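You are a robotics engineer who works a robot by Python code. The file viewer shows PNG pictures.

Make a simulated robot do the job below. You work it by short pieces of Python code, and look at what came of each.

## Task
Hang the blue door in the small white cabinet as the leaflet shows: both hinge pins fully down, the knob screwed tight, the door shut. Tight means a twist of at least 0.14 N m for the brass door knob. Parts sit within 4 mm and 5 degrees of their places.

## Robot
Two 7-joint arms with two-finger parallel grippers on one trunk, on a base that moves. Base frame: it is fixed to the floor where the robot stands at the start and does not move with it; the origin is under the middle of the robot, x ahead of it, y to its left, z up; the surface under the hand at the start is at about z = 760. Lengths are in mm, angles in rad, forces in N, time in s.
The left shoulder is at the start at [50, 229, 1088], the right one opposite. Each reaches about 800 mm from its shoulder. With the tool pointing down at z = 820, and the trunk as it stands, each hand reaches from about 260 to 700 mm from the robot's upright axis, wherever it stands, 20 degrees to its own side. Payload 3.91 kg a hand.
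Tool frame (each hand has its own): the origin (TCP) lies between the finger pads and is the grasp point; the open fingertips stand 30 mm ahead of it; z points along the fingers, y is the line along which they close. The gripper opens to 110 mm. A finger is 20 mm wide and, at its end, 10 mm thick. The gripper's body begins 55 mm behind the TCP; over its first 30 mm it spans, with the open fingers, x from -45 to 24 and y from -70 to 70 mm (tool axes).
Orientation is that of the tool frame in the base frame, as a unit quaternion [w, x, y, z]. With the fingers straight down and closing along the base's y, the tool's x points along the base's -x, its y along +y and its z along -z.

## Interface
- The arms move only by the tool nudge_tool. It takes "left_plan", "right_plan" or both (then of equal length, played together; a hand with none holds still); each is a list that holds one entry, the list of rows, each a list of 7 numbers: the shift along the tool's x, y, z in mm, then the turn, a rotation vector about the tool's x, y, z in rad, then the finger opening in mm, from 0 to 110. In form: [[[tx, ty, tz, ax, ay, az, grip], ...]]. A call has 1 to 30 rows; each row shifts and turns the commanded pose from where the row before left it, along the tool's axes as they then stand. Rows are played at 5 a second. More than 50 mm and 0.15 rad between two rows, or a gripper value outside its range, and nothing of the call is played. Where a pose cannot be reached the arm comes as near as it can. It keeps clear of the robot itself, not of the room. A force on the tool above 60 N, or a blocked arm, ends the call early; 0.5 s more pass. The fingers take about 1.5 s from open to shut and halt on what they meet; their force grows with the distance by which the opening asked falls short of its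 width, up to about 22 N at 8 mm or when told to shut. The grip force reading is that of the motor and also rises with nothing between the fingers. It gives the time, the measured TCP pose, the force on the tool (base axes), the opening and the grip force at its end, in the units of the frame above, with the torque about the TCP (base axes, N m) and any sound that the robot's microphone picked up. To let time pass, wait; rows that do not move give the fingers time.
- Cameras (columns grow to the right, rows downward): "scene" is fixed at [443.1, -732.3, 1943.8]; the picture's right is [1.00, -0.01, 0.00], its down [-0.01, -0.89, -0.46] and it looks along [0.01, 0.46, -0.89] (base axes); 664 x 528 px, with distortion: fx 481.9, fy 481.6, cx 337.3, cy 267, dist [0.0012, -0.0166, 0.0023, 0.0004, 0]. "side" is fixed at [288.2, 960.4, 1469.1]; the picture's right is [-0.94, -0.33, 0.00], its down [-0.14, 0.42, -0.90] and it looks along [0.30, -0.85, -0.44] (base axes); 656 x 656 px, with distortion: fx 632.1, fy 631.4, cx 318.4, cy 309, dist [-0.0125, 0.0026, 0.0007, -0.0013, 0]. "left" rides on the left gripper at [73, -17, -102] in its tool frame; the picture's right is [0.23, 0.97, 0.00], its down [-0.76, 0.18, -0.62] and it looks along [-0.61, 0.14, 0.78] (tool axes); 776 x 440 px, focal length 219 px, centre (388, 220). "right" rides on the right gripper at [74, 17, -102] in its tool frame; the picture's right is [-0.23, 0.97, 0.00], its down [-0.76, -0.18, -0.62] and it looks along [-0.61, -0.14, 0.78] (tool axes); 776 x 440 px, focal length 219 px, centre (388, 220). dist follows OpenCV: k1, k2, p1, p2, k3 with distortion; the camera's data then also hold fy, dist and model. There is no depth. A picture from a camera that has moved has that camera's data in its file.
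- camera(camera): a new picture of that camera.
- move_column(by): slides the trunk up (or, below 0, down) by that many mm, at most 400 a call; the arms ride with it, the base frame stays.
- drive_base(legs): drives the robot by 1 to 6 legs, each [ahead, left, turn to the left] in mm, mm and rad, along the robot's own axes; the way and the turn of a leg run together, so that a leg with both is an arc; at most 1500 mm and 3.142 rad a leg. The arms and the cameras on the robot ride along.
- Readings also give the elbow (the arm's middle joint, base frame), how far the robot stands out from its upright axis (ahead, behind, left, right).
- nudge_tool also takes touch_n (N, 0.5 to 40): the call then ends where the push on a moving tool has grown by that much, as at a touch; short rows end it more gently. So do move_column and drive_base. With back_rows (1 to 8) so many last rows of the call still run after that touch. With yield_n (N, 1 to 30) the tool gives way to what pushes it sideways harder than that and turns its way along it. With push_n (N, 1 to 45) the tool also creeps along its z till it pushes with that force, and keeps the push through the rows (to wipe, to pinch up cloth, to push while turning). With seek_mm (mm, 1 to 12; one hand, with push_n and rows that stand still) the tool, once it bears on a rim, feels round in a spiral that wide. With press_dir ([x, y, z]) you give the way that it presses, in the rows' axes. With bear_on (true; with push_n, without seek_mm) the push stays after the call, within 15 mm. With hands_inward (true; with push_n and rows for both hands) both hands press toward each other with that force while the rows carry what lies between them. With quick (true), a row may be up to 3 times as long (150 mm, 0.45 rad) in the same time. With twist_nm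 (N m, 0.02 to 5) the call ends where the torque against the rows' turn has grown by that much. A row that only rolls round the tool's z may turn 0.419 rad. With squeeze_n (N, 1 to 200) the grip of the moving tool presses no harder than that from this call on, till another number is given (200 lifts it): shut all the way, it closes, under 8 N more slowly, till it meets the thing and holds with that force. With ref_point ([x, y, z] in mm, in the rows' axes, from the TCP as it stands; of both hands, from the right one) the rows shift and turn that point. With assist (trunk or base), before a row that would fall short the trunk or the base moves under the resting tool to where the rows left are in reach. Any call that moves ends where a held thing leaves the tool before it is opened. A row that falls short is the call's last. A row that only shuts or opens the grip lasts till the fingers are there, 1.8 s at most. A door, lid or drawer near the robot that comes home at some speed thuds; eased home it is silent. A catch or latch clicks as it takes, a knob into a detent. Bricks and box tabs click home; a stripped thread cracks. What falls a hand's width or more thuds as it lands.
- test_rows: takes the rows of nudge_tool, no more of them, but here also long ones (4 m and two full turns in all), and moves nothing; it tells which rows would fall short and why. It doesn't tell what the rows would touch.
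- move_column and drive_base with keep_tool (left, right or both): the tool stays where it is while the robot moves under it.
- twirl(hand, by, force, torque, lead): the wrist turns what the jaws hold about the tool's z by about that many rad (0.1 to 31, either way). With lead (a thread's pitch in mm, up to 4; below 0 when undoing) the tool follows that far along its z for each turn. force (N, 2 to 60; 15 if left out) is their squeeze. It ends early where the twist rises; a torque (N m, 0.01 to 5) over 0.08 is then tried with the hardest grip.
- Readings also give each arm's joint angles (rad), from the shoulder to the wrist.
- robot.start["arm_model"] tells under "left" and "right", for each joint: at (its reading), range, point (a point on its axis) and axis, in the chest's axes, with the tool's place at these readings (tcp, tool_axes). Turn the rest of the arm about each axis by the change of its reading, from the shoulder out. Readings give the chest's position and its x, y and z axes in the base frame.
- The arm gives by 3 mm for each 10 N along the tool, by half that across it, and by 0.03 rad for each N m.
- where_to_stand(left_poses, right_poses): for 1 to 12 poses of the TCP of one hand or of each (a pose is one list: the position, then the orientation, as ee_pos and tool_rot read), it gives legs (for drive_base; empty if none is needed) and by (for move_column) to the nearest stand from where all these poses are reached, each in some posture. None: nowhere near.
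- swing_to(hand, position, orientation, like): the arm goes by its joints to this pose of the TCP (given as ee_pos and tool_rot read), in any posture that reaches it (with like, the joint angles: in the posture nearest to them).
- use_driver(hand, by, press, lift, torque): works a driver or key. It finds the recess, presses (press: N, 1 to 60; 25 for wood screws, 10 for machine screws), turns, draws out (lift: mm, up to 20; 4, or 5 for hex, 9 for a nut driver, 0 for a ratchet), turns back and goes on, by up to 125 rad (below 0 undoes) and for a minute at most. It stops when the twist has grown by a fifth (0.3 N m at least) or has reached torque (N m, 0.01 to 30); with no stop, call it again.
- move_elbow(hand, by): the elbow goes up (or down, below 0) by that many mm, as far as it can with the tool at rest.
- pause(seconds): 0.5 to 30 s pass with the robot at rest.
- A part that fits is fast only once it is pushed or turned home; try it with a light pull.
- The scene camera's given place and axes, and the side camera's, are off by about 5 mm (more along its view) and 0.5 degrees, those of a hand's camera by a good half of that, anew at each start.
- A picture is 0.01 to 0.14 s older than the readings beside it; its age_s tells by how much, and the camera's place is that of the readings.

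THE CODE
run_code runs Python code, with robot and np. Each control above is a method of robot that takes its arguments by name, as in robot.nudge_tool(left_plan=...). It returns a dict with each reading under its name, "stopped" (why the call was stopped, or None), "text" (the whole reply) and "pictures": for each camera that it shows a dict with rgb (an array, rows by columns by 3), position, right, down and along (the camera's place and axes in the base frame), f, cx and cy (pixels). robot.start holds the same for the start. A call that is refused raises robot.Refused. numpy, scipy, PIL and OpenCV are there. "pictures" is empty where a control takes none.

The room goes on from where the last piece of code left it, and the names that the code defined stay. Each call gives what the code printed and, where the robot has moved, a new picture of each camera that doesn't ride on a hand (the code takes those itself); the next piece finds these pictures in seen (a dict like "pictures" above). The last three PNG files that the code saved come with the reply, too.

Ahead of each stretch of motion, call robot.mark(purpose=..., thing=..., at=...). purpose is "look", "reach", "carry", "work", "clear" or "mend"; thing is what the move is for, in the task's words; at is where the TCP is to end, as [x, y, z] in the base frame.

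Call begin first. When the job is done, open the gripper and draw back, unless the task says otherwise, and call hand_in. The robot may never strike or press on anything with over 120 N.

Request:
begin()

```text
The code runs in /workdir/runs/start0.
time: 0.0
left_ee_pos: [416.4, -31.0, 1264.7]
left_tool_rot: [0.001, 0.0, 1.0, -0.001]
left_ft_force: [0.2, -0.3, -0.3]
left_moment: [-0.03, 0.0, -0.01]
left_gripper_width: 110.0
left_finger_force: 0.0
left_joint angles: [2.405, -0.086, -1.684, 0.78, -0.819, 2.011, -2.149]
left_elbow: [258.1, 183.9, 1313.2]
right_ee_pos: [278.8, -392.5, 1225.3]
right_tool_rot: [0.0, -0.001, 1.0, 0.0]
right_ft_force: [-0.6, 0.6, 0.7]
right_moment: [-0.03, 0.01, 0.01]
right_gripper_width: 110.4
right_finger_force: 0.1
right_joint angles: [0.229, 2.199, 0.387, 1.707, 2.349, -2.009, 0.372]
right_elbow: [23.5, -471.4, 1275.6]
trunk travel left (down, up): [-308.0, 195.0]
robot x, y, heading: [2.0, -0.2, 0.002]
stands out: [463.0, 295.0, 295.0, 547.0]
chest position: [1.1, -0.1, 1087.4]
chest axes: [[1.0, 0.0, 0.0], [0.0, 1.0, 0.0], [0.0, 0.0, 1.0]]
at 0 s; pictures: scene, side
```

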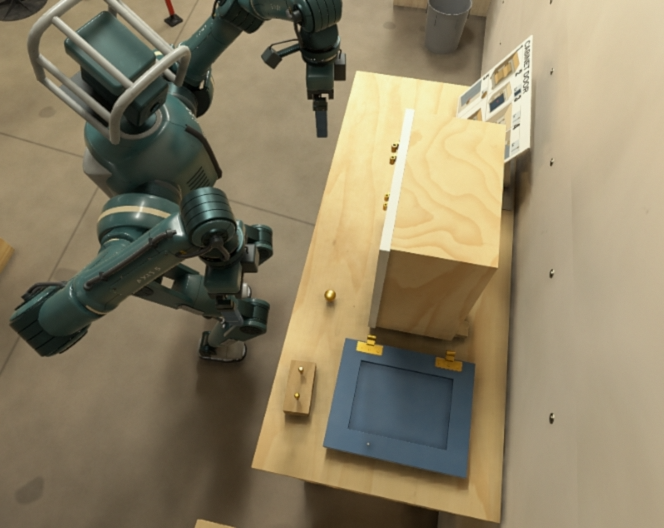

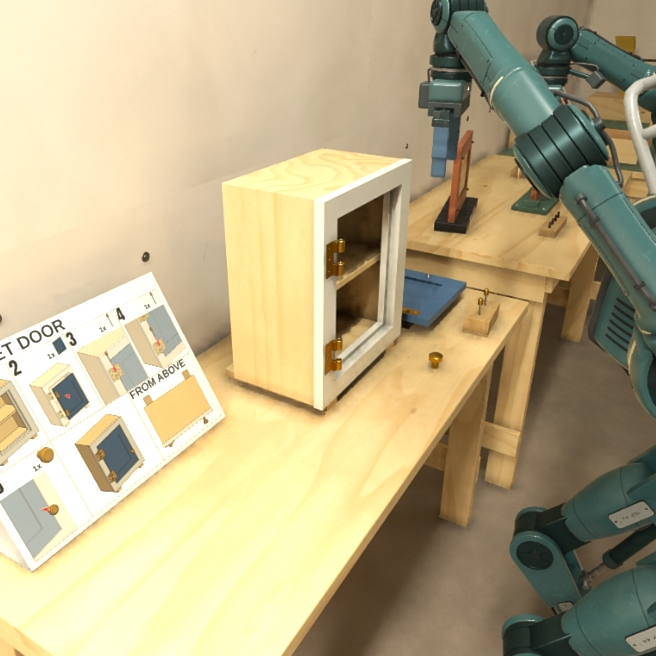

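```python
import cv2, json
from PIL import Image
print(robot.start.keys())
print(robot.start['arm_model'])
P={}
for c in ['scene','side','left','right']:
    r=robot.camera(camera=c)
    p=r['pictures'][c]; P[c]=p
    print(c,{k:v for k,v in p.items() if k!='rgb'})
def save(p,name,box=None,s=1):
    im=p['rgb'] if isinstance(p,dict) else p
    im=np.asarray(im).astype(np.uint8)
    if box: im=im[box[1]:box[3],box[0]:box[2]]
    if s!=1: im=cv2.resize(im,None,fx=s,fy=s,interpolation=cv2.INTER_CUBIC)
    Image.fromarray(im).save(name)
save(P['left'],'l.png',s=2);save(P['right'],'r.png',s=2);save(P['side'],'leaf.png',(0,260,240,580),4)
```

```text
dict_keys(['stopped', 'text', 'time', 'left_ee_pos', 'left_tool_rot', 'left_ft_force', 'left_moment', 'left_gripper_width', 'left_finger_force', 'left_joint angles', 'left_elbow', 'right_ee_pos', 'right_tool_rot', 'right_ft_force', 'right_moment', 'right_gripper_width', 'right_finger_force', 'right_joint angles', 'right_elbow', 'trunk travel left (down, up)', 'robot x, y, heading', 'stands out', 'chest position', 'chest axes', 'pictures', 'arm_model'])
{'left': {'at': [2.40524, -0.08535, -1.68494, 0.78069, -0.81821, 2.00992, -2.14833], 'range': [[-1.15192, 2.96706], [-0.40143, 2.56563], [-2.56563, 2.56563], [0.03491, 2.51327], [-2.86234, 2.86234], [-2.00713, 2.00713], [-3.00197, 3.00197]], 'point': [[50.0, 164.6, 0.0], [50.0, 229.0, 0.0], [112.2, 221.1, 68.7], [258.0, 182.8, 226.1], [314.5, 122.9, 279.4], [415.4, -31.6, 366.4], [415.5, -31.6, 311.4]], 'axis': [[0.0, -1.0, 0.0], [-0.741, 0.0, 0.6715], [-0.6691, 0.0853, -0.7383], [0.7427, 0.1135, -0.66], [-0.4947, 0.7573, -0.4264], [0.8371, 0.5471, 0.0004], [-0.0011, 0.001, 1.0]], 'slides': [False, False, False, False, False, False, False], 'tcp': [415.6, -31.7, 176.4], 'tool_axes':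 [[-1.0, -0.0014, -0.0011], [-0.0014, 1.0, -0.001], [0.0011, -0.001, -1.0]]}, 'right': {'at': [0.22864, 2.19842, 0.38729, 1.70763, 2.34921, -2.00957, 0.37228], 'range': [[-1.15192, 2.96706], [-0.40143, 2.56563], [-2.56563, 2.56563], [0.03491, 2.51327], [-2.86234, 2.86234], [-2.00713, 2.00713], [-3.00197, 3.00197]], 'point': [[50.0, -164.6, 0.0], [50.0, -229.0, 0.0], [37.6, -304.3, 53.2], [25.4, -475.5, 187.5], [105.9, -459.2, 241.0], [277.9, -391.9, 327.6], [277.9, -391.9, 272.6]], 'axis': [[0.0, -1.0, 0.0], [-0.974, 0.0, -0.2267], [-0.1331, -0.8094, 0.572], [-0.5377, 0.5438, 0.6444], [0.8429, 0.3301, 0.4248], [0.3645, -0.9312, 0.0004], [0.0, -0.0004, -1.0]], 'slides': [False, False, False, False, False, False, False], 'tcp': [277.9, -391.9, 137.6], 'tool_axes': [[-1.0, -0.0009, 0.0], [-0.0009, 1.0, -0.0004], [0.0, -0.0004, -1.0]]}}
scene {'position': array([ 443.1, -732.3, 1943.8]), 'right': array([ 0.9999, -0.0115,  0.    ]), 'down': array([-0.0102, -0.889 , -0.4578]), 'along': array([ 0.0053,  0.4577, -0.8891]), 'f': 481.9, 'cx': 337.3, 'cy': 267.0, 'fy': 481.6, 'dist': array([ 0.0012, -0.0166,  0.0023,  0.0004,  0.    ]), 'model': 'radial', 'age_s': 0.085}
side {'position': array([ 288.2,  960.4, 1469.1]), 'right': array([-0.9443, -0.3291,  0.    ]), 'down': array([-0.1447,  0.4153, -0.8981]), 'along': array([ 0.2956, -0.8481, -0.4398]), 'f': 632.1, 'cx': 318.4, 'cy': 309.0, 'fy': 631.4, 'dist': array([-0.0125,  0.0026,  0.0007, -0.0013,  0.    ]), 'model': 'radial', 'age_s': 0.079}
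left {'position': array([ 342.9,  -48.2, 1367.3]), 'right': array([-0.2291,  0.9733, -0.0023]), 'down': array([0.7602, 0.1804, 0.6241]), 'along': array([ 0.6079,  0.1413, -0.7813]), 'f': 219.2, 'cx': 388.0, 'cy': 220.0, 'age_s': 0.036}
right {'position': array([ 203.5, -375.3, 1326.8]), 'right': array([ 0.226 ,  0.9741, -0.0015]), 'down': array([ 0.7625, -0.1761,  0.6225]), 'along': array([ 0.6062, -0.1419, -0.7826]), 'f': 219.2, 'cx': 388.0, 'cy': 220.0, 'age_s': 0.042}
at 0 s; pictures: l.png, r.png, leaf.png
```

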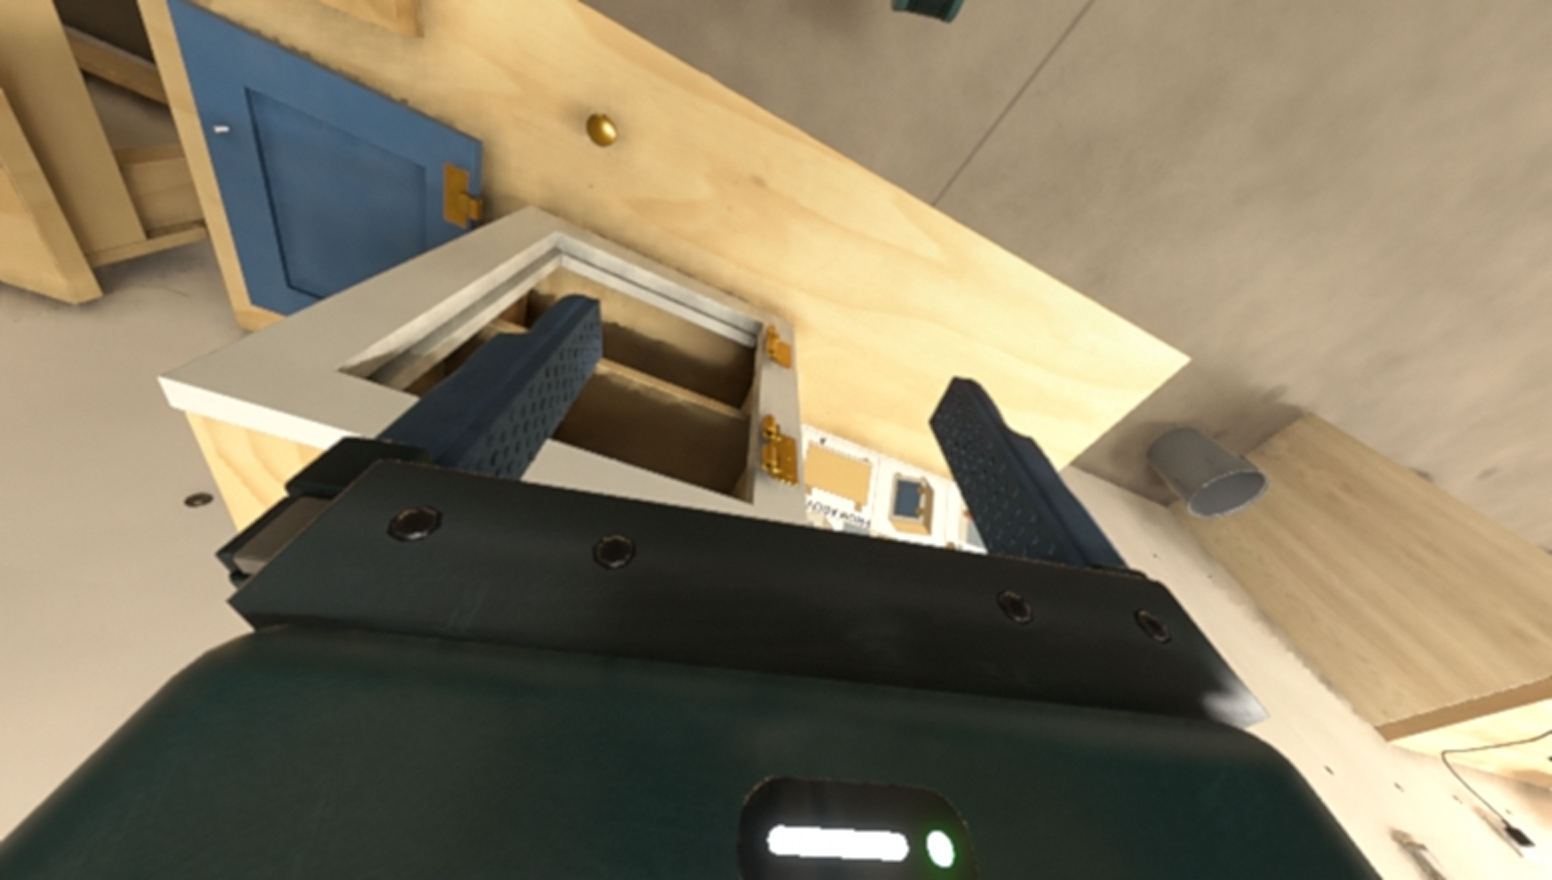

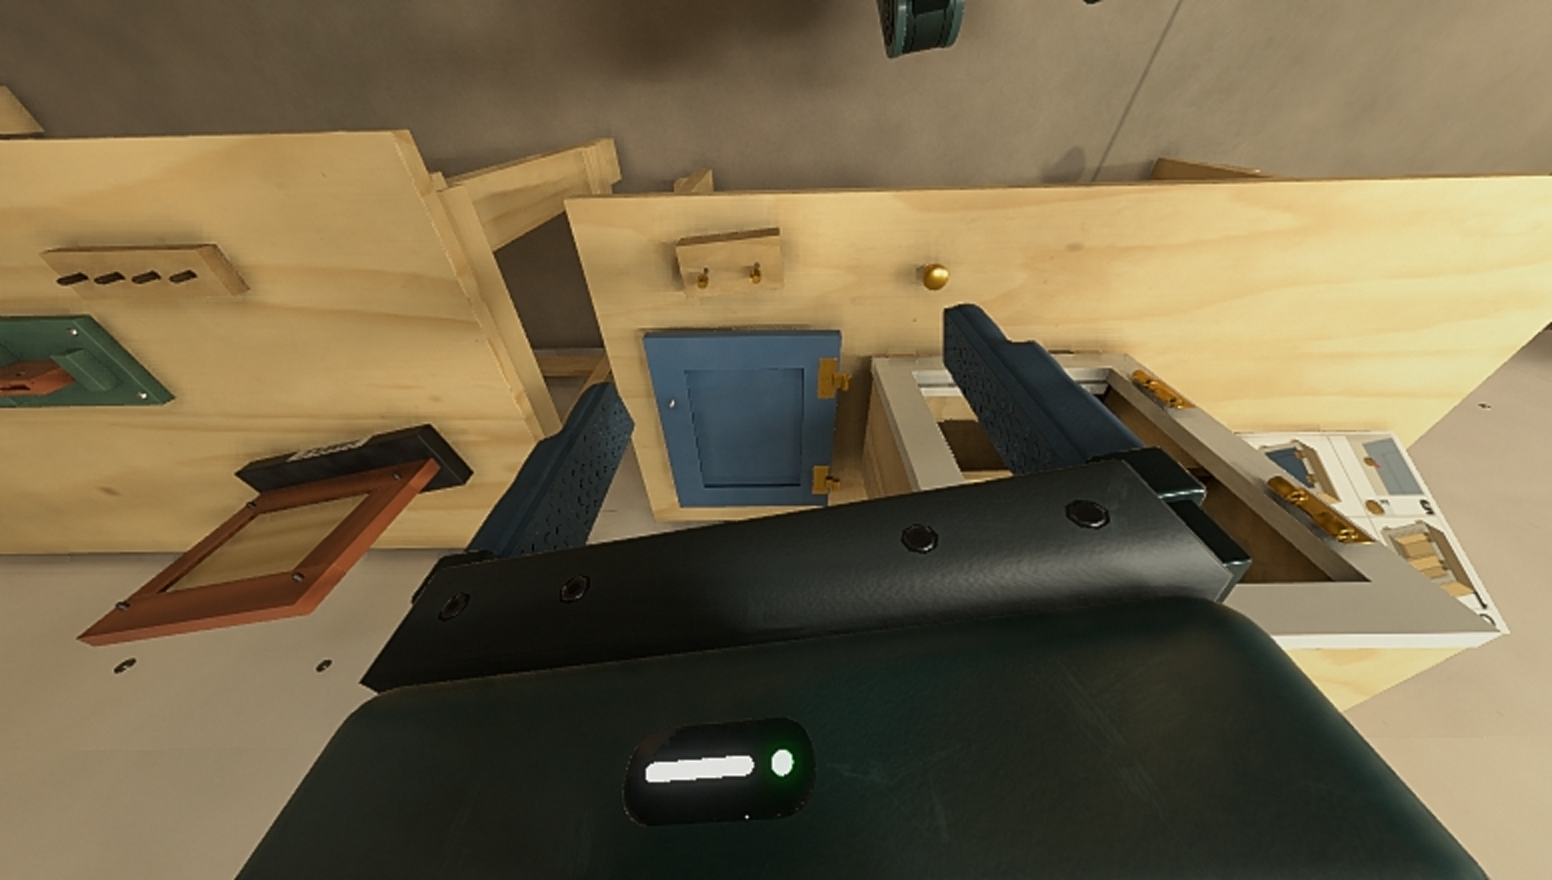

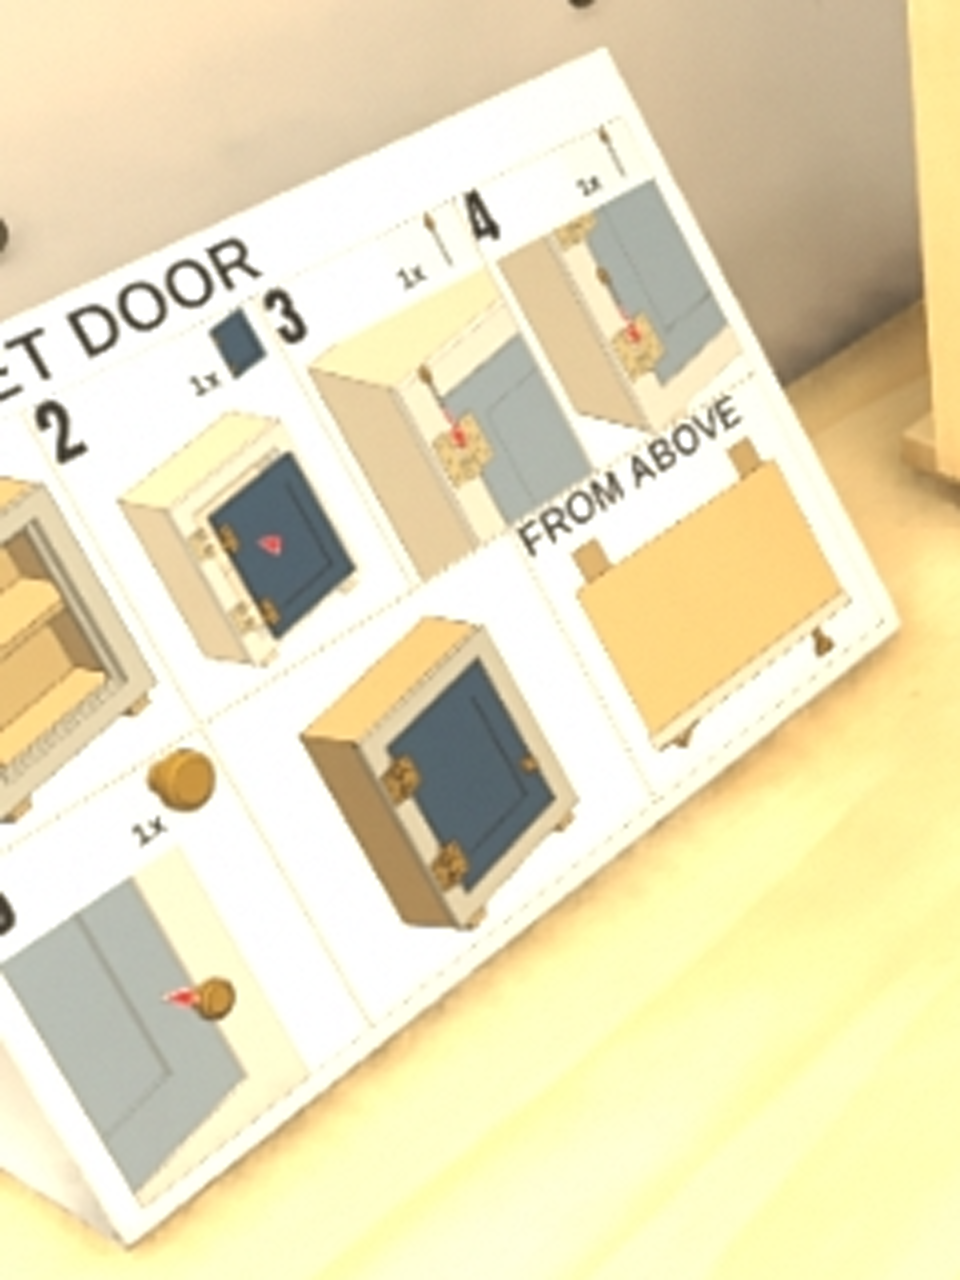

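```python
def avg(c,n=8):
    ims=[];
    for i in range(n):
        p=robot.camera(camera=c)['pictures'][c]; ims.append(p['rgb'].astype(float))
    p=dict(p); p['rgb']=np.mean(ims,0).round().astype(np.uint8); return p
for c in P: P[c]=avg(c)
save(P['scene'],'a.png',(250,270,500,500),5)
save(P['side'],'b.png',(290,140,540,430),4)
save(P['right'],'c.png',(270,80,490,270),6)
```

```text
at 0 s; pictures: a.png, b.png, c.png
```

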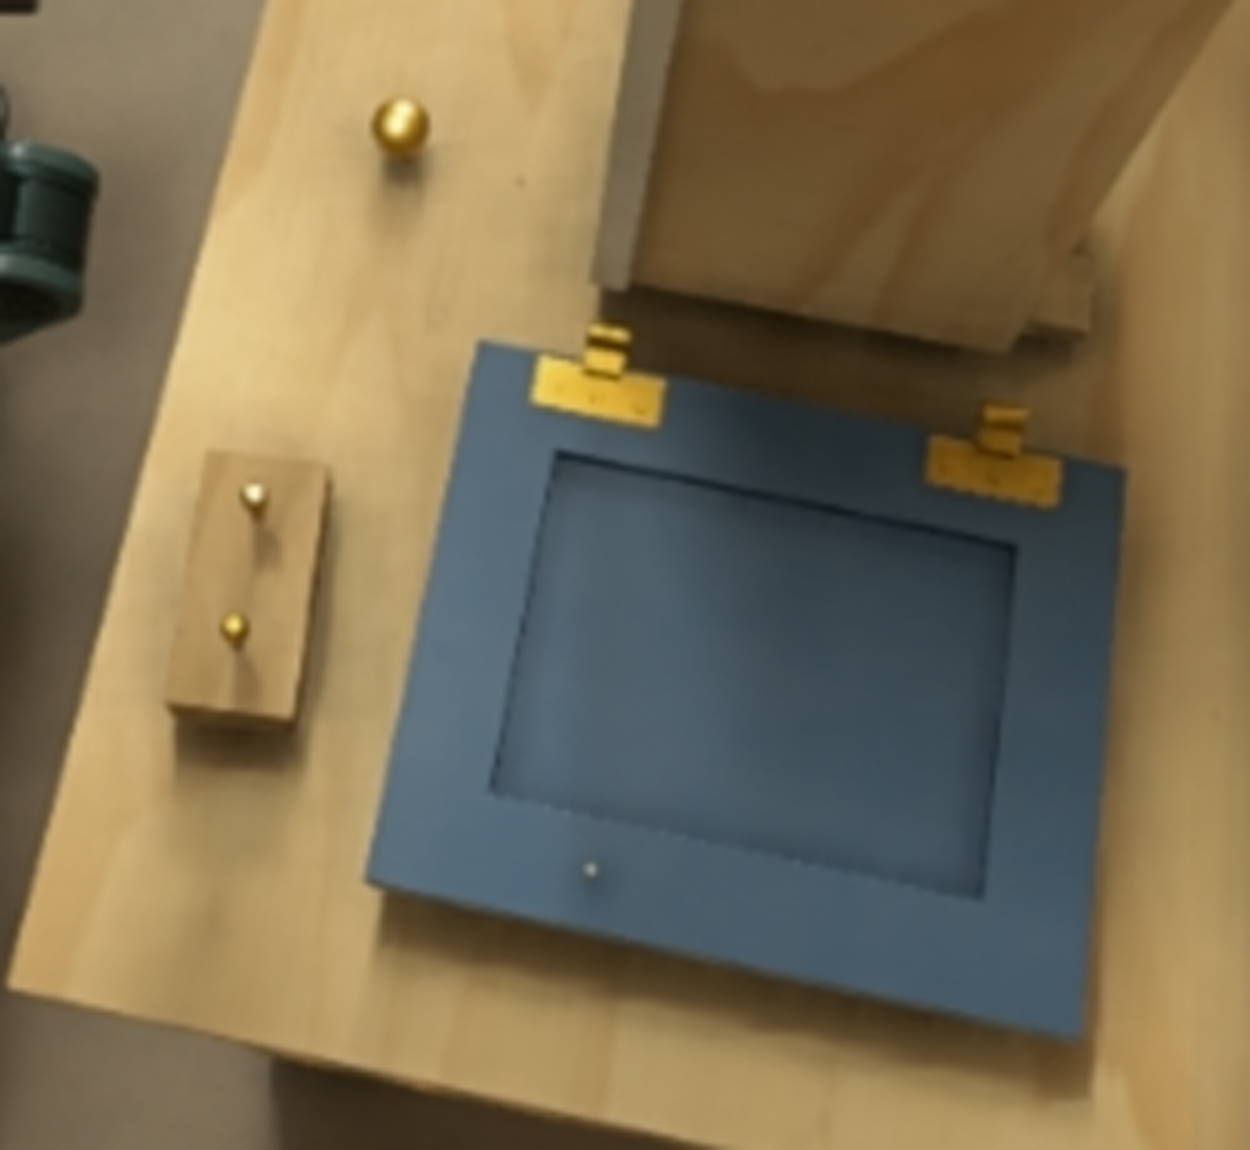

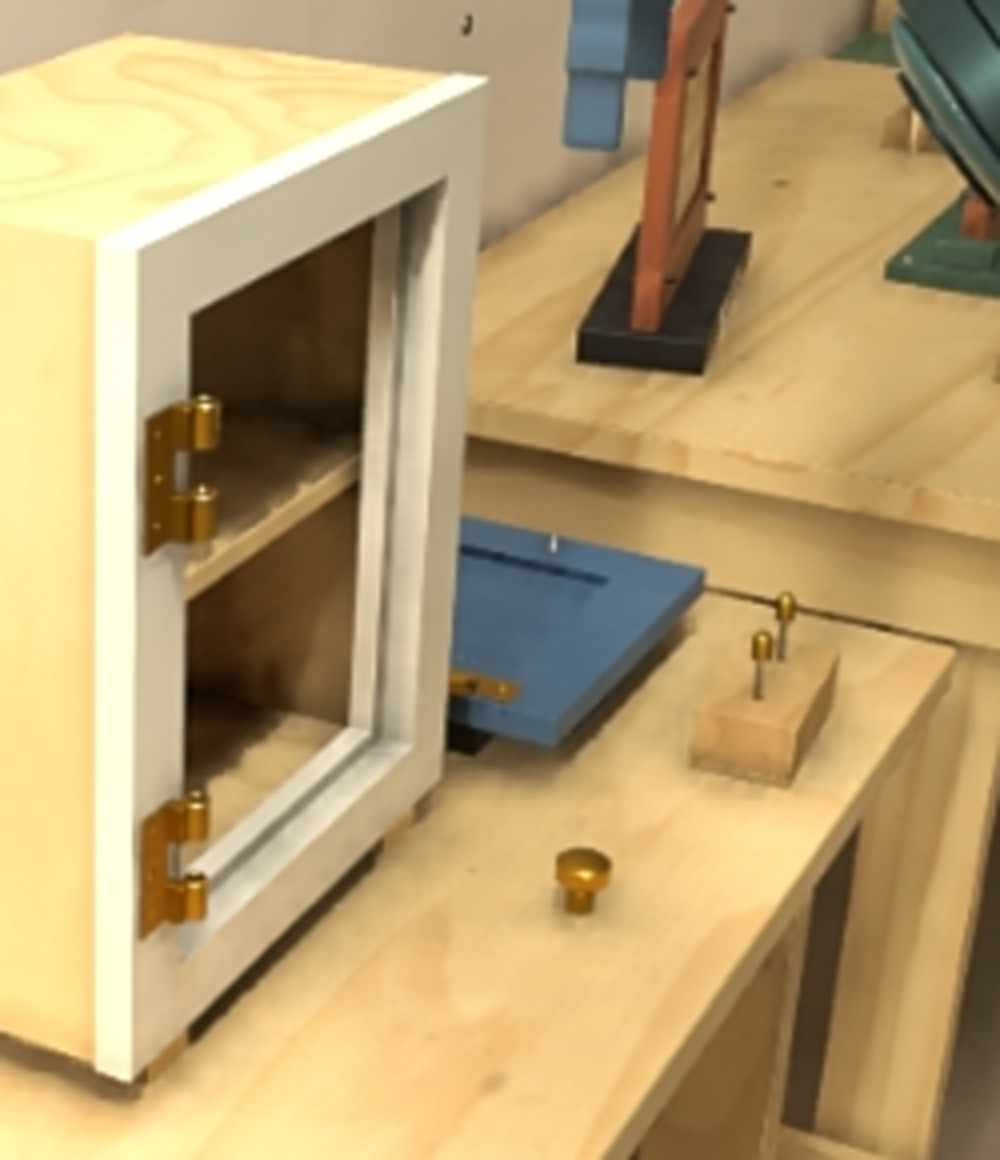

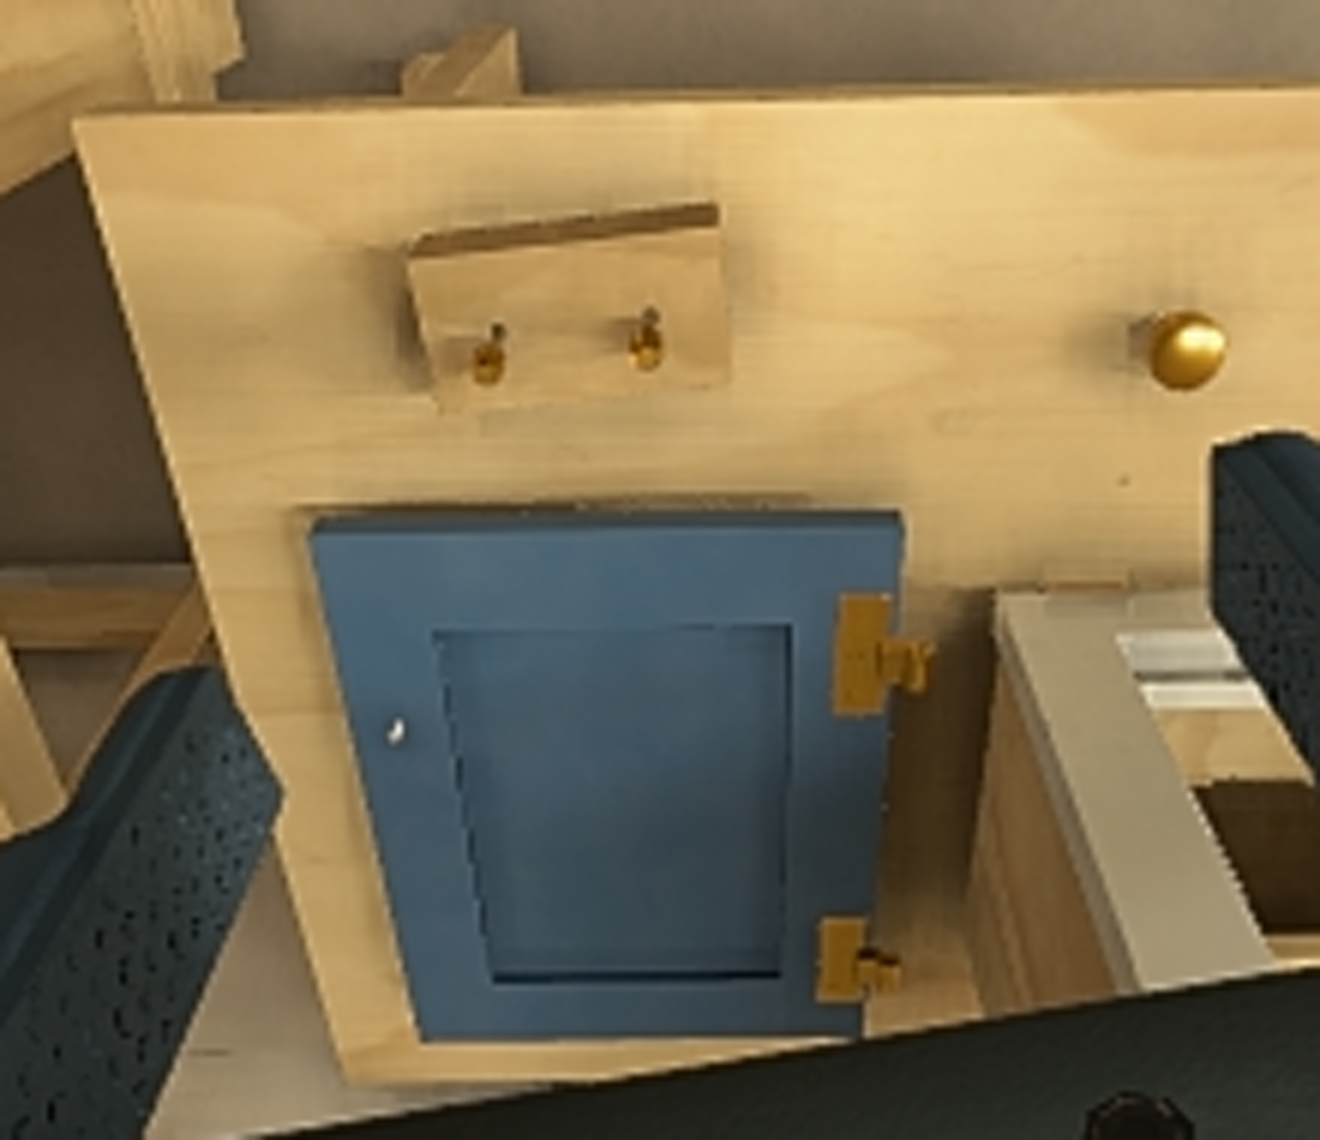

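```python
from scipy.spatial.transform import Rotation as Rot
from scipy.optimize import least_squares
np.set_printoptions(precision=2,suppress=True,linewidth=150)
def Kd(p):
    return np.array([[p['f'],0,p['cx']],[0,p.get('fy',p['f']),p['cy']],[0,0,1.]]), np.array(p.get('dist',np.zeros(5)),float)
def Rc(p): return np.array([p['right'],p['down'],p['along']],float)
def ray(p,uv):
    K,d=Kd(p); n=cv2.undistortPoints(np.array([[uv]],float),K,d)[0,0]
    v=Rc(p).T@np.array([n[0],n[1],1]); return np.array(p['position'],float),v/np.linalg.norm(v)
def proj(p,X):
    X=np.atleast_2d(np.array(X,float)); K,d=Kd(p)
    c=(X-p['position'])@Rc(p).T
    return cv2.projectPoints(c,np.zeros(3),np.zeros(3),K,d)[0][:,0]
def tri(obs):
    A=np.zeros((3,3));b=np.zeros(3)
    for p,uv in obs:
        o,v=ray(p,uv);M=np.eye(3)-np.outer(v,v);A+=M;b+=M@o
    X=np.linalg.solve(A,b)
    return X,[ (proj(p,X)[0]-uv).round(1).tolist() for p,uv in obs]
def onz(p,uv,z):
    o,v=ray(p,uv);return o+v*(z-o[2])/v[2]
def zoom(p,name,box,s,pts=None,step=10,grid=True):
    im=np.asarray(p['rgb']).astype(np.uint8)[box[1]:box[3],box[0]:box[2]]
    im=cv2.resize(im,None,fx=s,fy=s,interpolation=cv2.INTER_CUBIC).copy()
    if grid:
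      for u in range((box[0]//step+1)*step,box[2],step):
        x=int((u-box[0]+.5)*s);cv2.line(im,(x,0),(x,8),(255,0,0),1);cv2.putText(im,str(u),(x-12,20),0,.4,(255,0,0),1)
      for v in range((box[1]//step+1)*step,box[3],step):
        y=int((v-box[1]+.5)*s);cv2.line(im,(0,y),(8,y),(255,0,0),1);cv2.putText(im,str(v),(10,y+4),0,.4,(255,0,0),1)
    if pts is not None:
        for uv in proj(p,pts):
            x=(uv[0]-box[0]+.5)*s;y=(uv[1]-box[1]+.5)*s
            if abs(x)<1e4 and abs(y)<1e4: cv2.circle(im,(int(x),int(y)),2,(255,0,255),-1)
    Image.fromarray(im).save(name)
def Z(box,s):
    return lambda x,y:(box[0]+(x+.5)/s-.5,box[1]+(y+.5)/s-.5)
zoom(P['scene'],'a.png',(340,90,520,350),5)
zoom(P['left'],'b.png',(60,0,420,280),4)
zoom(P['right'],'c.png',(420,150,776,350),4)
```

```text
at 0 s; pictures: a.png, b.png, c.png
```

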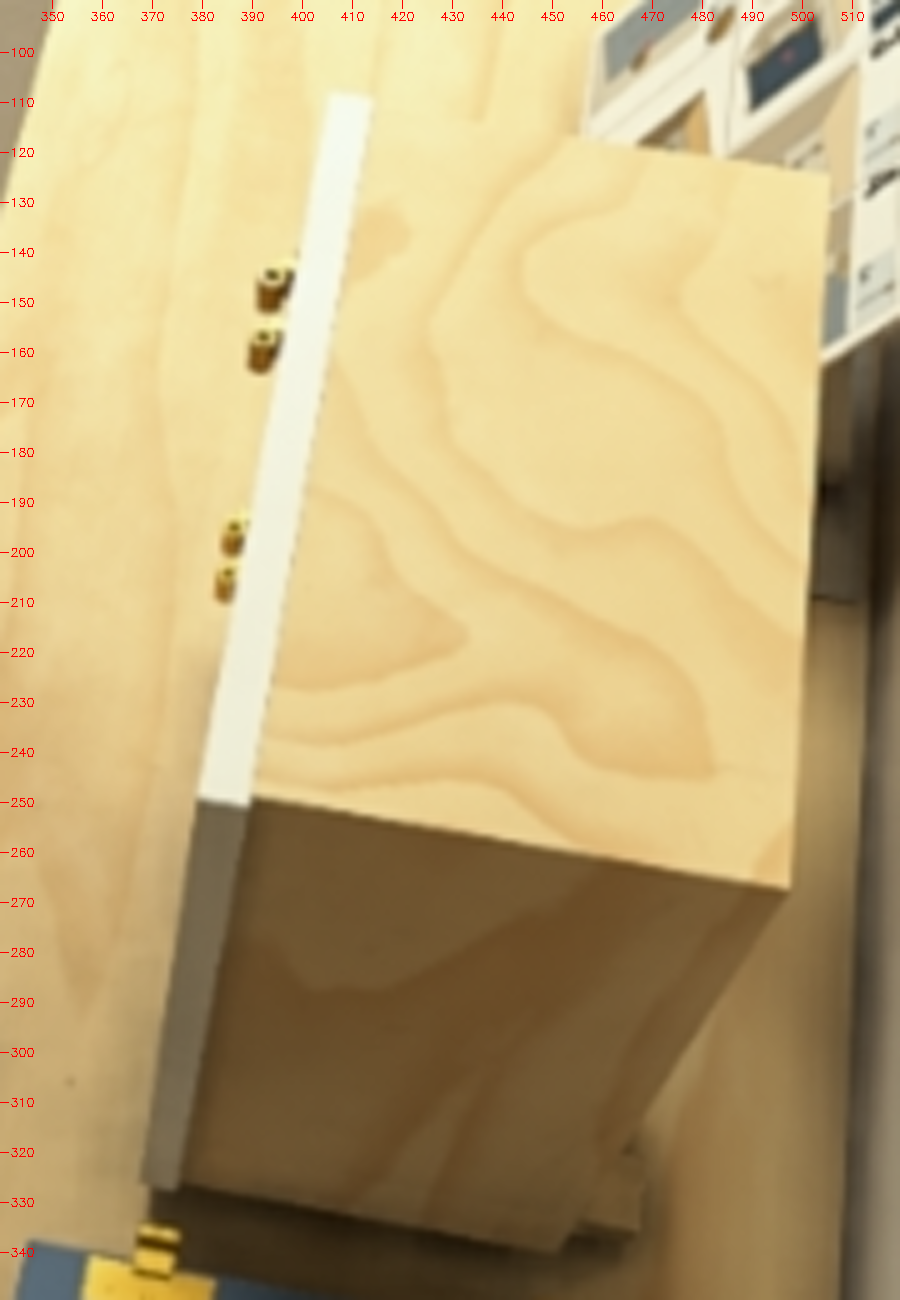

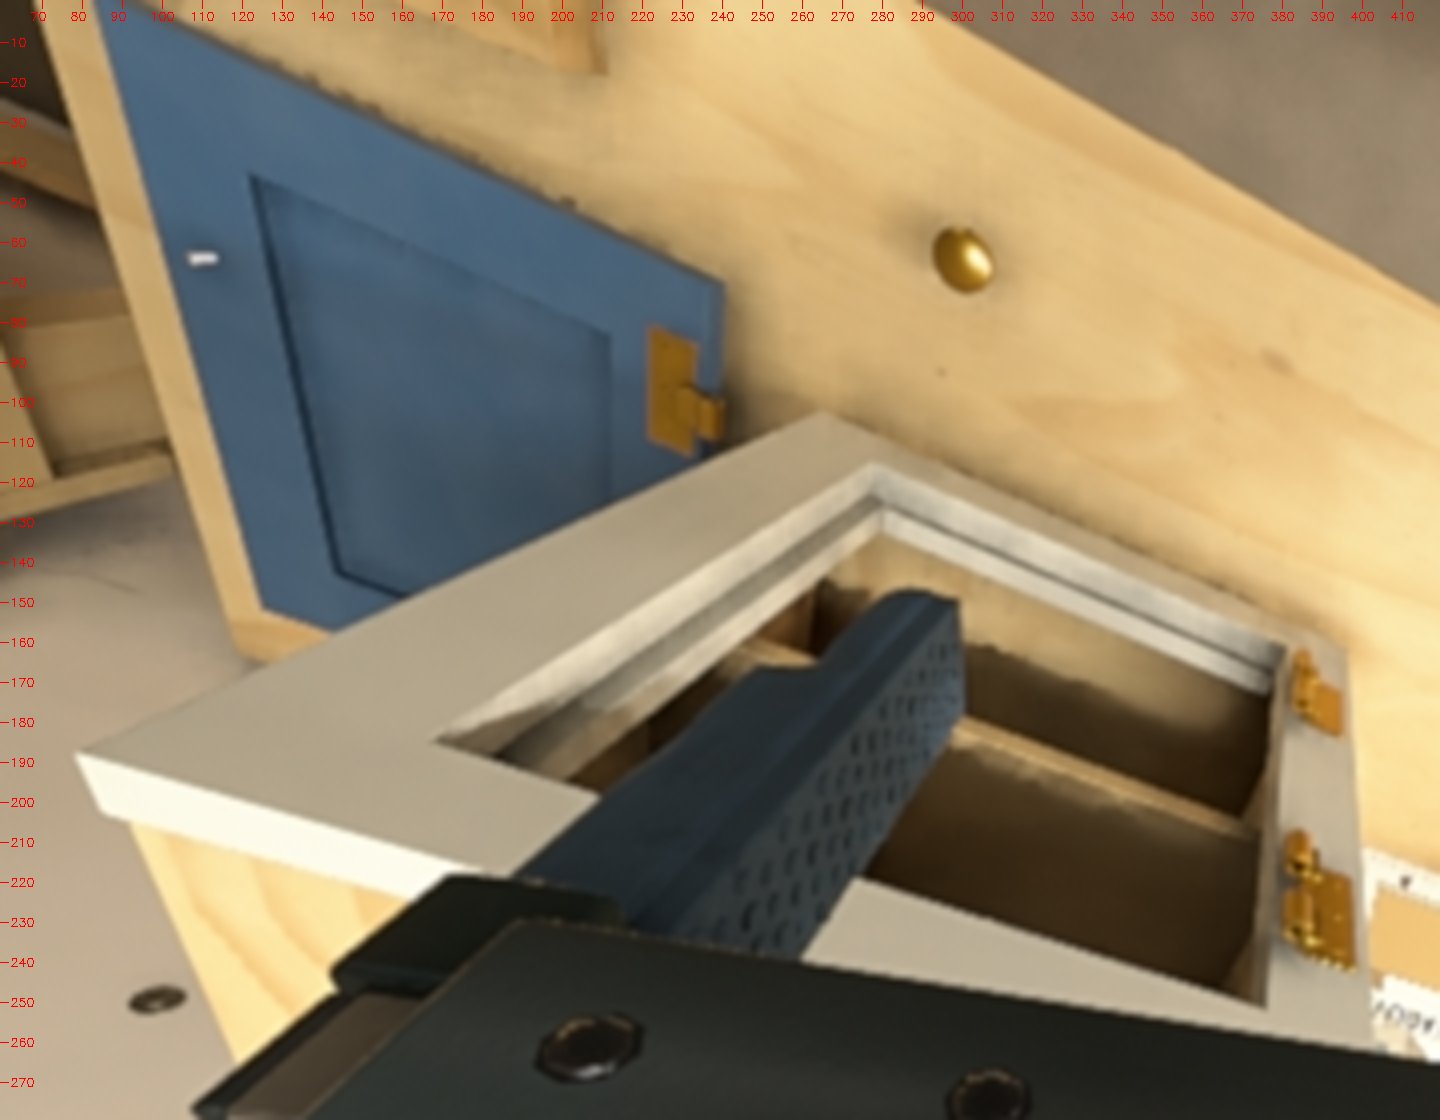

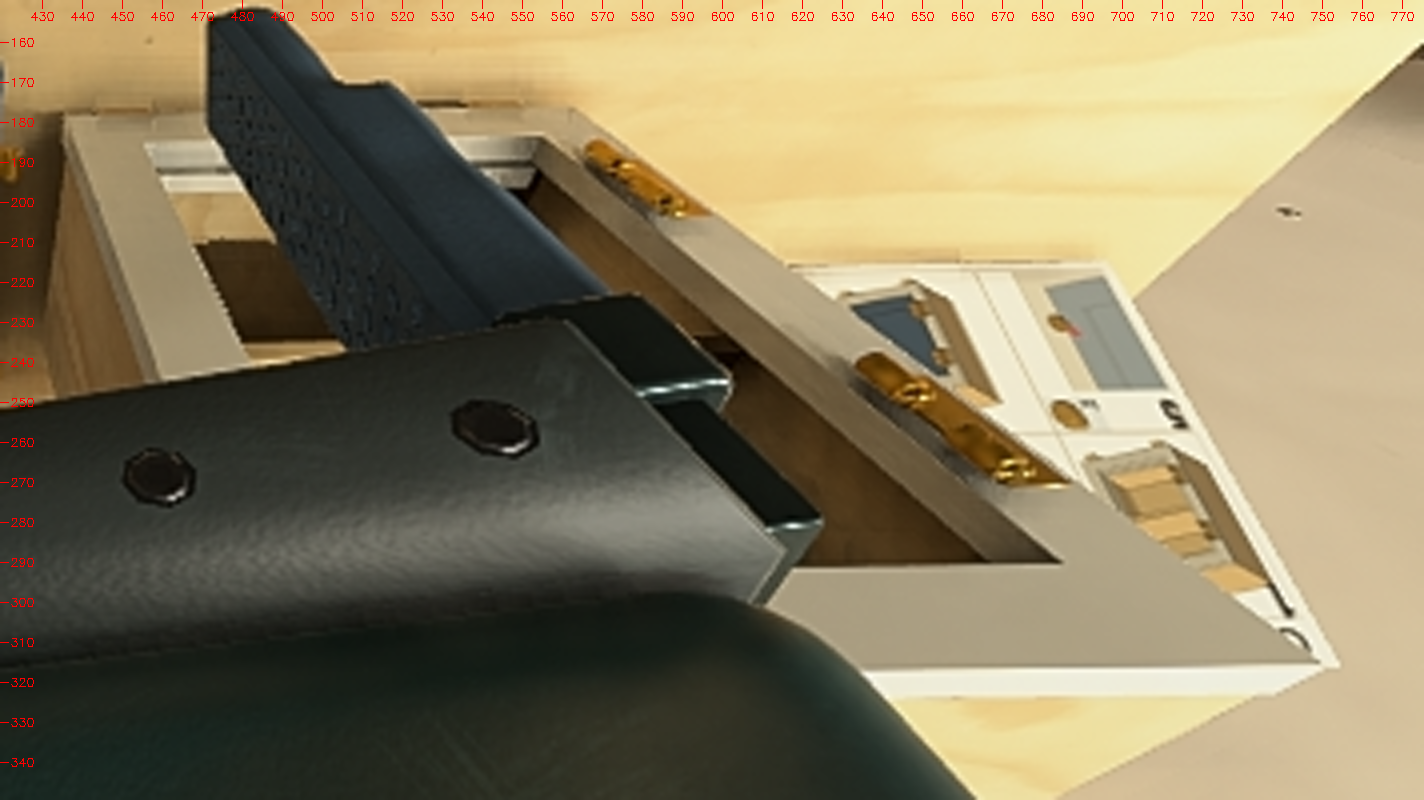

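```python
sA=Z((250,270),5);sB=Z((340,90),5);sd=Z((290,140),4);rA=Z((270,80),6);rB=Z((420,150),4);lf=Z((60,0),4)
OBS={
'FTR':[('scene',sB(198,799)),('side',sd(488,78)),('left',lf(76,752))],
'FTL':[('scene',sB(329,92)),('side',sd(137,250)),('right',rB(1322,664))],
'FBR':[('scene',sB(141,1186)),('side',sd(442,778)),('left',lf(826,411)),('right',rA(995,592))],
'FBL':[('side',sd(132,1082)),('left',lf(1346,645)),('right',rB(575,108))],
'OTR':[('side',sd(447,177)),('left',lf(434,740))],
'OTL':[('side',sd(190,314)),('left',lf(1267,1008)),('right',rB(1063,564))],
'OBR':[('side',sd(414,745)),('left',lf(872,463)),('right',rA(1115,634))],
'OBL':[('side',sd(183,962)),('left',lf(1287,646)),('right',rB(541,137))],
'DBL':[('scene',sA(479,340)),('side',sd(556,718)),('right',rA(905,530)),('left',lf(712,283))],
'DBR':[('scene',sA(367,878)),('side',sd(704,568)),('right',rA(311,533))],
'DTR':[('scene',sA(1083,1036)),('right',rA(422,1040)),('left',lf(262,607))],
'DTL':[('scene',sA(1127,469)),('right',rA(862,1037))],
'knob':[('scene',sA(401,125)),('side',sd(583,864)),('right',rA(1188,350)),('left',lf(962,260))],
'pin1':[('scene',sA(254,496)),('side',sd(762,645)),('right',rA(646,350))],
'pin2':[('scene',sA(234,629)),('side',sd(786,606)),('right',rA(488,364))],
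'tc':[('scene',sA(8,988)),('side',sd(955,650)),('right',rA(74,122))],
'speck':[('scene',sA(520,182)),('right',rA(1124,481)),('left',lf(942,372)),('side',sd(472,870))],
'stud':[('scene',sA(591,868)),('side',sd(554,536)),('right',rA(394,738)),('left',lf(190,259))],
'H1':[('scene',sB(272,274)),('side',sd(207,401)),('right',rB(1016,470)),('left',lf(1300,936))],
'H1b':[('scene',sB(263,336)),('side',sd(203,491)),('right',rB(913,391))],
'H2':[('scene',sB(234,526)),('side',sd(197,796)),('right',rB(678,205))],
'H2b':[('scene',sB(227,573)),('side',sd(194,879))],
'pBL':[('scene',sA(555,451)),('right',rA(793,625)),('left',lf(610,336))],
'pBR':[('scene',sA(490,793)),('right',rA(433,632)),('left',lf(249,173)),('side',sd(610,579))],
'pTR':[('scene',sA(983,899)),('right',rA(493,983)),('left',lf(336,574))],
'pTL':[('scene',sA(1018,545)),('right',rA(782,979))],
}
def adj(p,d):
    q=dict(p);R=Rot.from_rotvec(d[3:]).as_matrix()
    q['position']=p['position']+d[:3]
    for k in ['right','down','along']: q[k]=R@p[k]
    return q
cams=['scene','side','left','right'];names=list(OBS)
X0=np.array([tri([(P[c],uv) for c,uv in OBS[n]])[0] for n in names])
def res(x):
    D=x[:24].reshape(4,6);X=x[24:].reshape(-1,3);r=[]
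    Q={c:adj(P[c],D[i]) for i,c in enumerate(cams)}
    for i,c in enumerate(cams):
        k=1 if i<2 else .55
        r+=list(D[i,:3]/(4*k))+list(D[i,3:]/(0.006*k))
    for n,Xi in zip(names,X):
        for c,uv in OBS[n]: r+=list((proj(Q[c],Xi)[0]-uv)/0.4)
    return np.array(r)
s=least_squares(res,np.r_[np.zeros(24),X0.ravel()],loss='soft_l1',x_scale='jac')
D=s.x[:24].reshape(4,6);X=dict(zip(names,s.x[24:].reshape(-1,3)))
Q={c:adj(P[c],D[i]) for i,c in enumerate(cams)}
print(np.c_[D[:,:3],np.degrees(D[:,3:])])
for n in names: print(n,X[n],tri([(Q[c],uv) for c,uv in OBS[n]])[1])
d=lambda a,b:round(np.linalg.norm(X[a]-X[b]),1)
print(d('DBL','DBR'),d('DTL','DTR'),d('DBL','DTL'),d('DBR','DTR'),d('OTL','OTR'),d('OBL','OBR'),d('OTL','OBL'),d('OTR','OBR'))
```

```text
[[-3.41 -4.88 -4.38  0.01  0.13  0.19]
 [-6.5   1.03  0.25 -0.15  0.11 -0.33]
 [ 1.45 -0.23 -1.49 -0.02 -0.03  0.04]
 [ 0.63  0.93  5.69 -0.01 -0.01 -0.08]]
FTR [ 516.75 -312.88 1183.23] [[0.1, 0.1], [0.1, -0.0], [0.4, 0.2]]
FTL [ 589.48   32.85 1181.98] [[-0.0, 0.2], [-0.1, -0.0], [0.5, 0.0]]
FBR [ 517.24 -311.56  780.31] [[-0.3, -0.1], [-0.3, 0.5], [-0.8, -0.1], [0.3, 0.1]]
FBL [589.27  32.01 781.91] [[0.3, -0.2], [0.2, 0.7], [-0.4, -0.5]]
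OTR [ 526.3  -268.02 1142.44] [[-0.0, -0.0], [0.0, -0.0]]
OTL [ 580.14  -10.96 1143.12] [[0.1, 0.1], [0.0, 0.2], [-0.1, -0.1]]
OBR [ 525.69 -267.57  822.81] [[-0.1, 0.0], [0.0, -0.3], [-0.0, 0.2]]
OBL [579.62 -13.06 822.75] [[-0.2, 0.0], [-0.2, -0.1], [0.3, -0.2]]
DBL [ 459.88 -349.85  810.53] [[-0.1, -0.2], [-0.0, 0.3], [0.1, -0.6], [-0.8, 0.7]]
DBR [ 406.15 -598.26  810.57] [[-0.2, -0.1], [0.0, 0.2], [-0.1, 0.4]]
DTR [ 713.23 -665.3   811.25] [[-0.5, 0.2], [-0.1, 0.2], [0.5, 0.3]]
DTL [ 768.25 -417.1   809.86] [[-0.0, 0.1], [0.0, 0.0]]
knob [ 421.   -226.12  789.26] [[-0.2, 0.2], [0.4, 0.2], [0.1, 0.5], [0.2, 0.3]]
pin1 [ 354.72 -434.47  836.8 ] [[0.3, 0.2], [0.1, -0.2], [0.2, -0.3]]
pin2 [ 346.72 -494.46  836.86] [[0.1, -0.2], [-0.0, 0.1], [-0.2, 0.1]]
tc [ 243.04 -637.83  759.84] [[0.2, 0.0], [-0.3, -0.1], [-0.2, -0.5]]
speck [ 484.17 -247.23  761.92] [[0.1, 0.2], [0.1, 0.0], [0.0, 0.1], [0.2, 0.0]]
stud [ 505.32 -596.87  822.58] [[0.2, 0.3], [-0.0, -0.4], [0.1, -0.0], [0.7, -0.2]]
H1 [ 570.     -1.36 1109.42] [[-0.1, -0.3], [-0.5, -0.2], [-0.3, 0.2], [-0.1, -0.9]]
H1b [ 570.3    -2.35 1067.42] [[-0.1, -0.0], [0.2, 0.5], [-0.1, 0.6]]
H2 [570.07   0.37 921.33] [[0.1, -0.9], [0.0, -0.2], [-1.4, -0.3]]
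H2b [570.98  -2.09 876.  ] [[0.2, -0.0], [0.3, 0.1]]
pBL [ 495.95 -405.9   810.56] [[0.1, -0.1], [-0.2, 0.2], [0.1, -0.3]]
pBR [ 462.4  -562.87  809.87] [[0.3, 0.2], [0.3, -0.1], [-0.4, -0.4], [-0.1, -0.1]]
pTR [ 677.62 -609.41  810.78] [[-0.0, 0.1], [0.0, -0.1], [-0.0, 0.1]]
pTL [ 711.9  -453.05  810.03] [[-0.0, 0.1], [0.0, 0.0]]
254.1 254.2 315.6 314.3 262.6 260.2 320.4 319.6
at 0 s; pictures: none, as the robot has not moved
```

```python
ang=np.radians(-11.9)
U=np.array([np.cos(ang),np.sin(ang),0]);V=np.array([-np.sin(ang),np.cos(ang),0]);W=np.array([0,0,1.])
C=np.array([U,V,W]).T
uvw=lambda x:np.array(x)@C
for n in names: print(n,uvw(X[n]))
x,e=tri([(Q['scene'],(196.5,519.5)),(Q['right'],(205,64.5)),(Q['side'],(566,271))]);print('nb corner',x,uvw(x),e)
print('spacer',uvw(onz(Q['side'],sd(472,755),760.5)),uvw(onz(Q['side'],sd(492,735),760.5)),uvw(onz(Q['side'],sd(447,750),760.5)))
print('table back',uvw(onz(Q['scene'],(500,522),760.5)),'left corner',uvw(onz(Q['scene'],(356,71),760.5)))
zoom(Q['side'],'a.png',(390,0,656,200),5)
zoom(Q['scene'],'b.png',(170,0,370,370),3.5)
zoom(Q['side'],'c.png',(380,230,656,656),3)
```

```text
FTR [ 570.16 -199.6  1183.23]
FTL [ 570.04  153.69 1181.98]
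FBR [ 570.37 -198.21  780.31]
FBL [570.01 152.83 781.91]
OTR [ 570.26 -153.73 1142.44]
OTL [ 569.93  108.91 1143.12]
OBR [ 569.57 -153.42  822.81]
OBL [569.86 106.74 822.75]
DBL [ 522.14 -247.5   810.53]
DBR [ 520.78 -501.65  810.57]
DTR [ 835.08 -503.93  811.25]
DTL [ 837.74 -249.72  809.86]
knob [ 458.58 -134.45  789.26]
pin1 [ 436.69 -351.99  836.8 ]
pin2 [ 441.23 -412.33  836.86]
tc [ 369.34 -574.    759.84]
speck [ 524.75 -142.08  761.92]
stud [ 617.54 -479.84  822.58]
H1 [ 558.03  116.21 1109.42]
H1b [ 558.53  115.3  1067.42]
H2 [557.75 117.91 921.33]
H2b [559.14 115.69 876.  ]
pBL [ 568.99 -294.9   810.56]
pBR [ 568.53 -455.42  809.87]
pTR [ 788.72 -456.59  810.78]
pTL [ 790.03 -296.51  810.03]
nb corner [ 151.79 -735.98  816.91] [ 300.29 -688.86  816.91] [[3.0, -3.3], [-5.0, 1.8], [2.0, 1.9]]
spacer [ 581.29 -270.75  760.5 ] [ 581.39 -301.41  760.5 ] [ 596.89 -268.94  760.5 ]
table back [ 926.4  -573.52  760.5 ] left corner [370.37 732.53 760.5 ]
at 0 s; pictures: a.png, b.png, c.png
```

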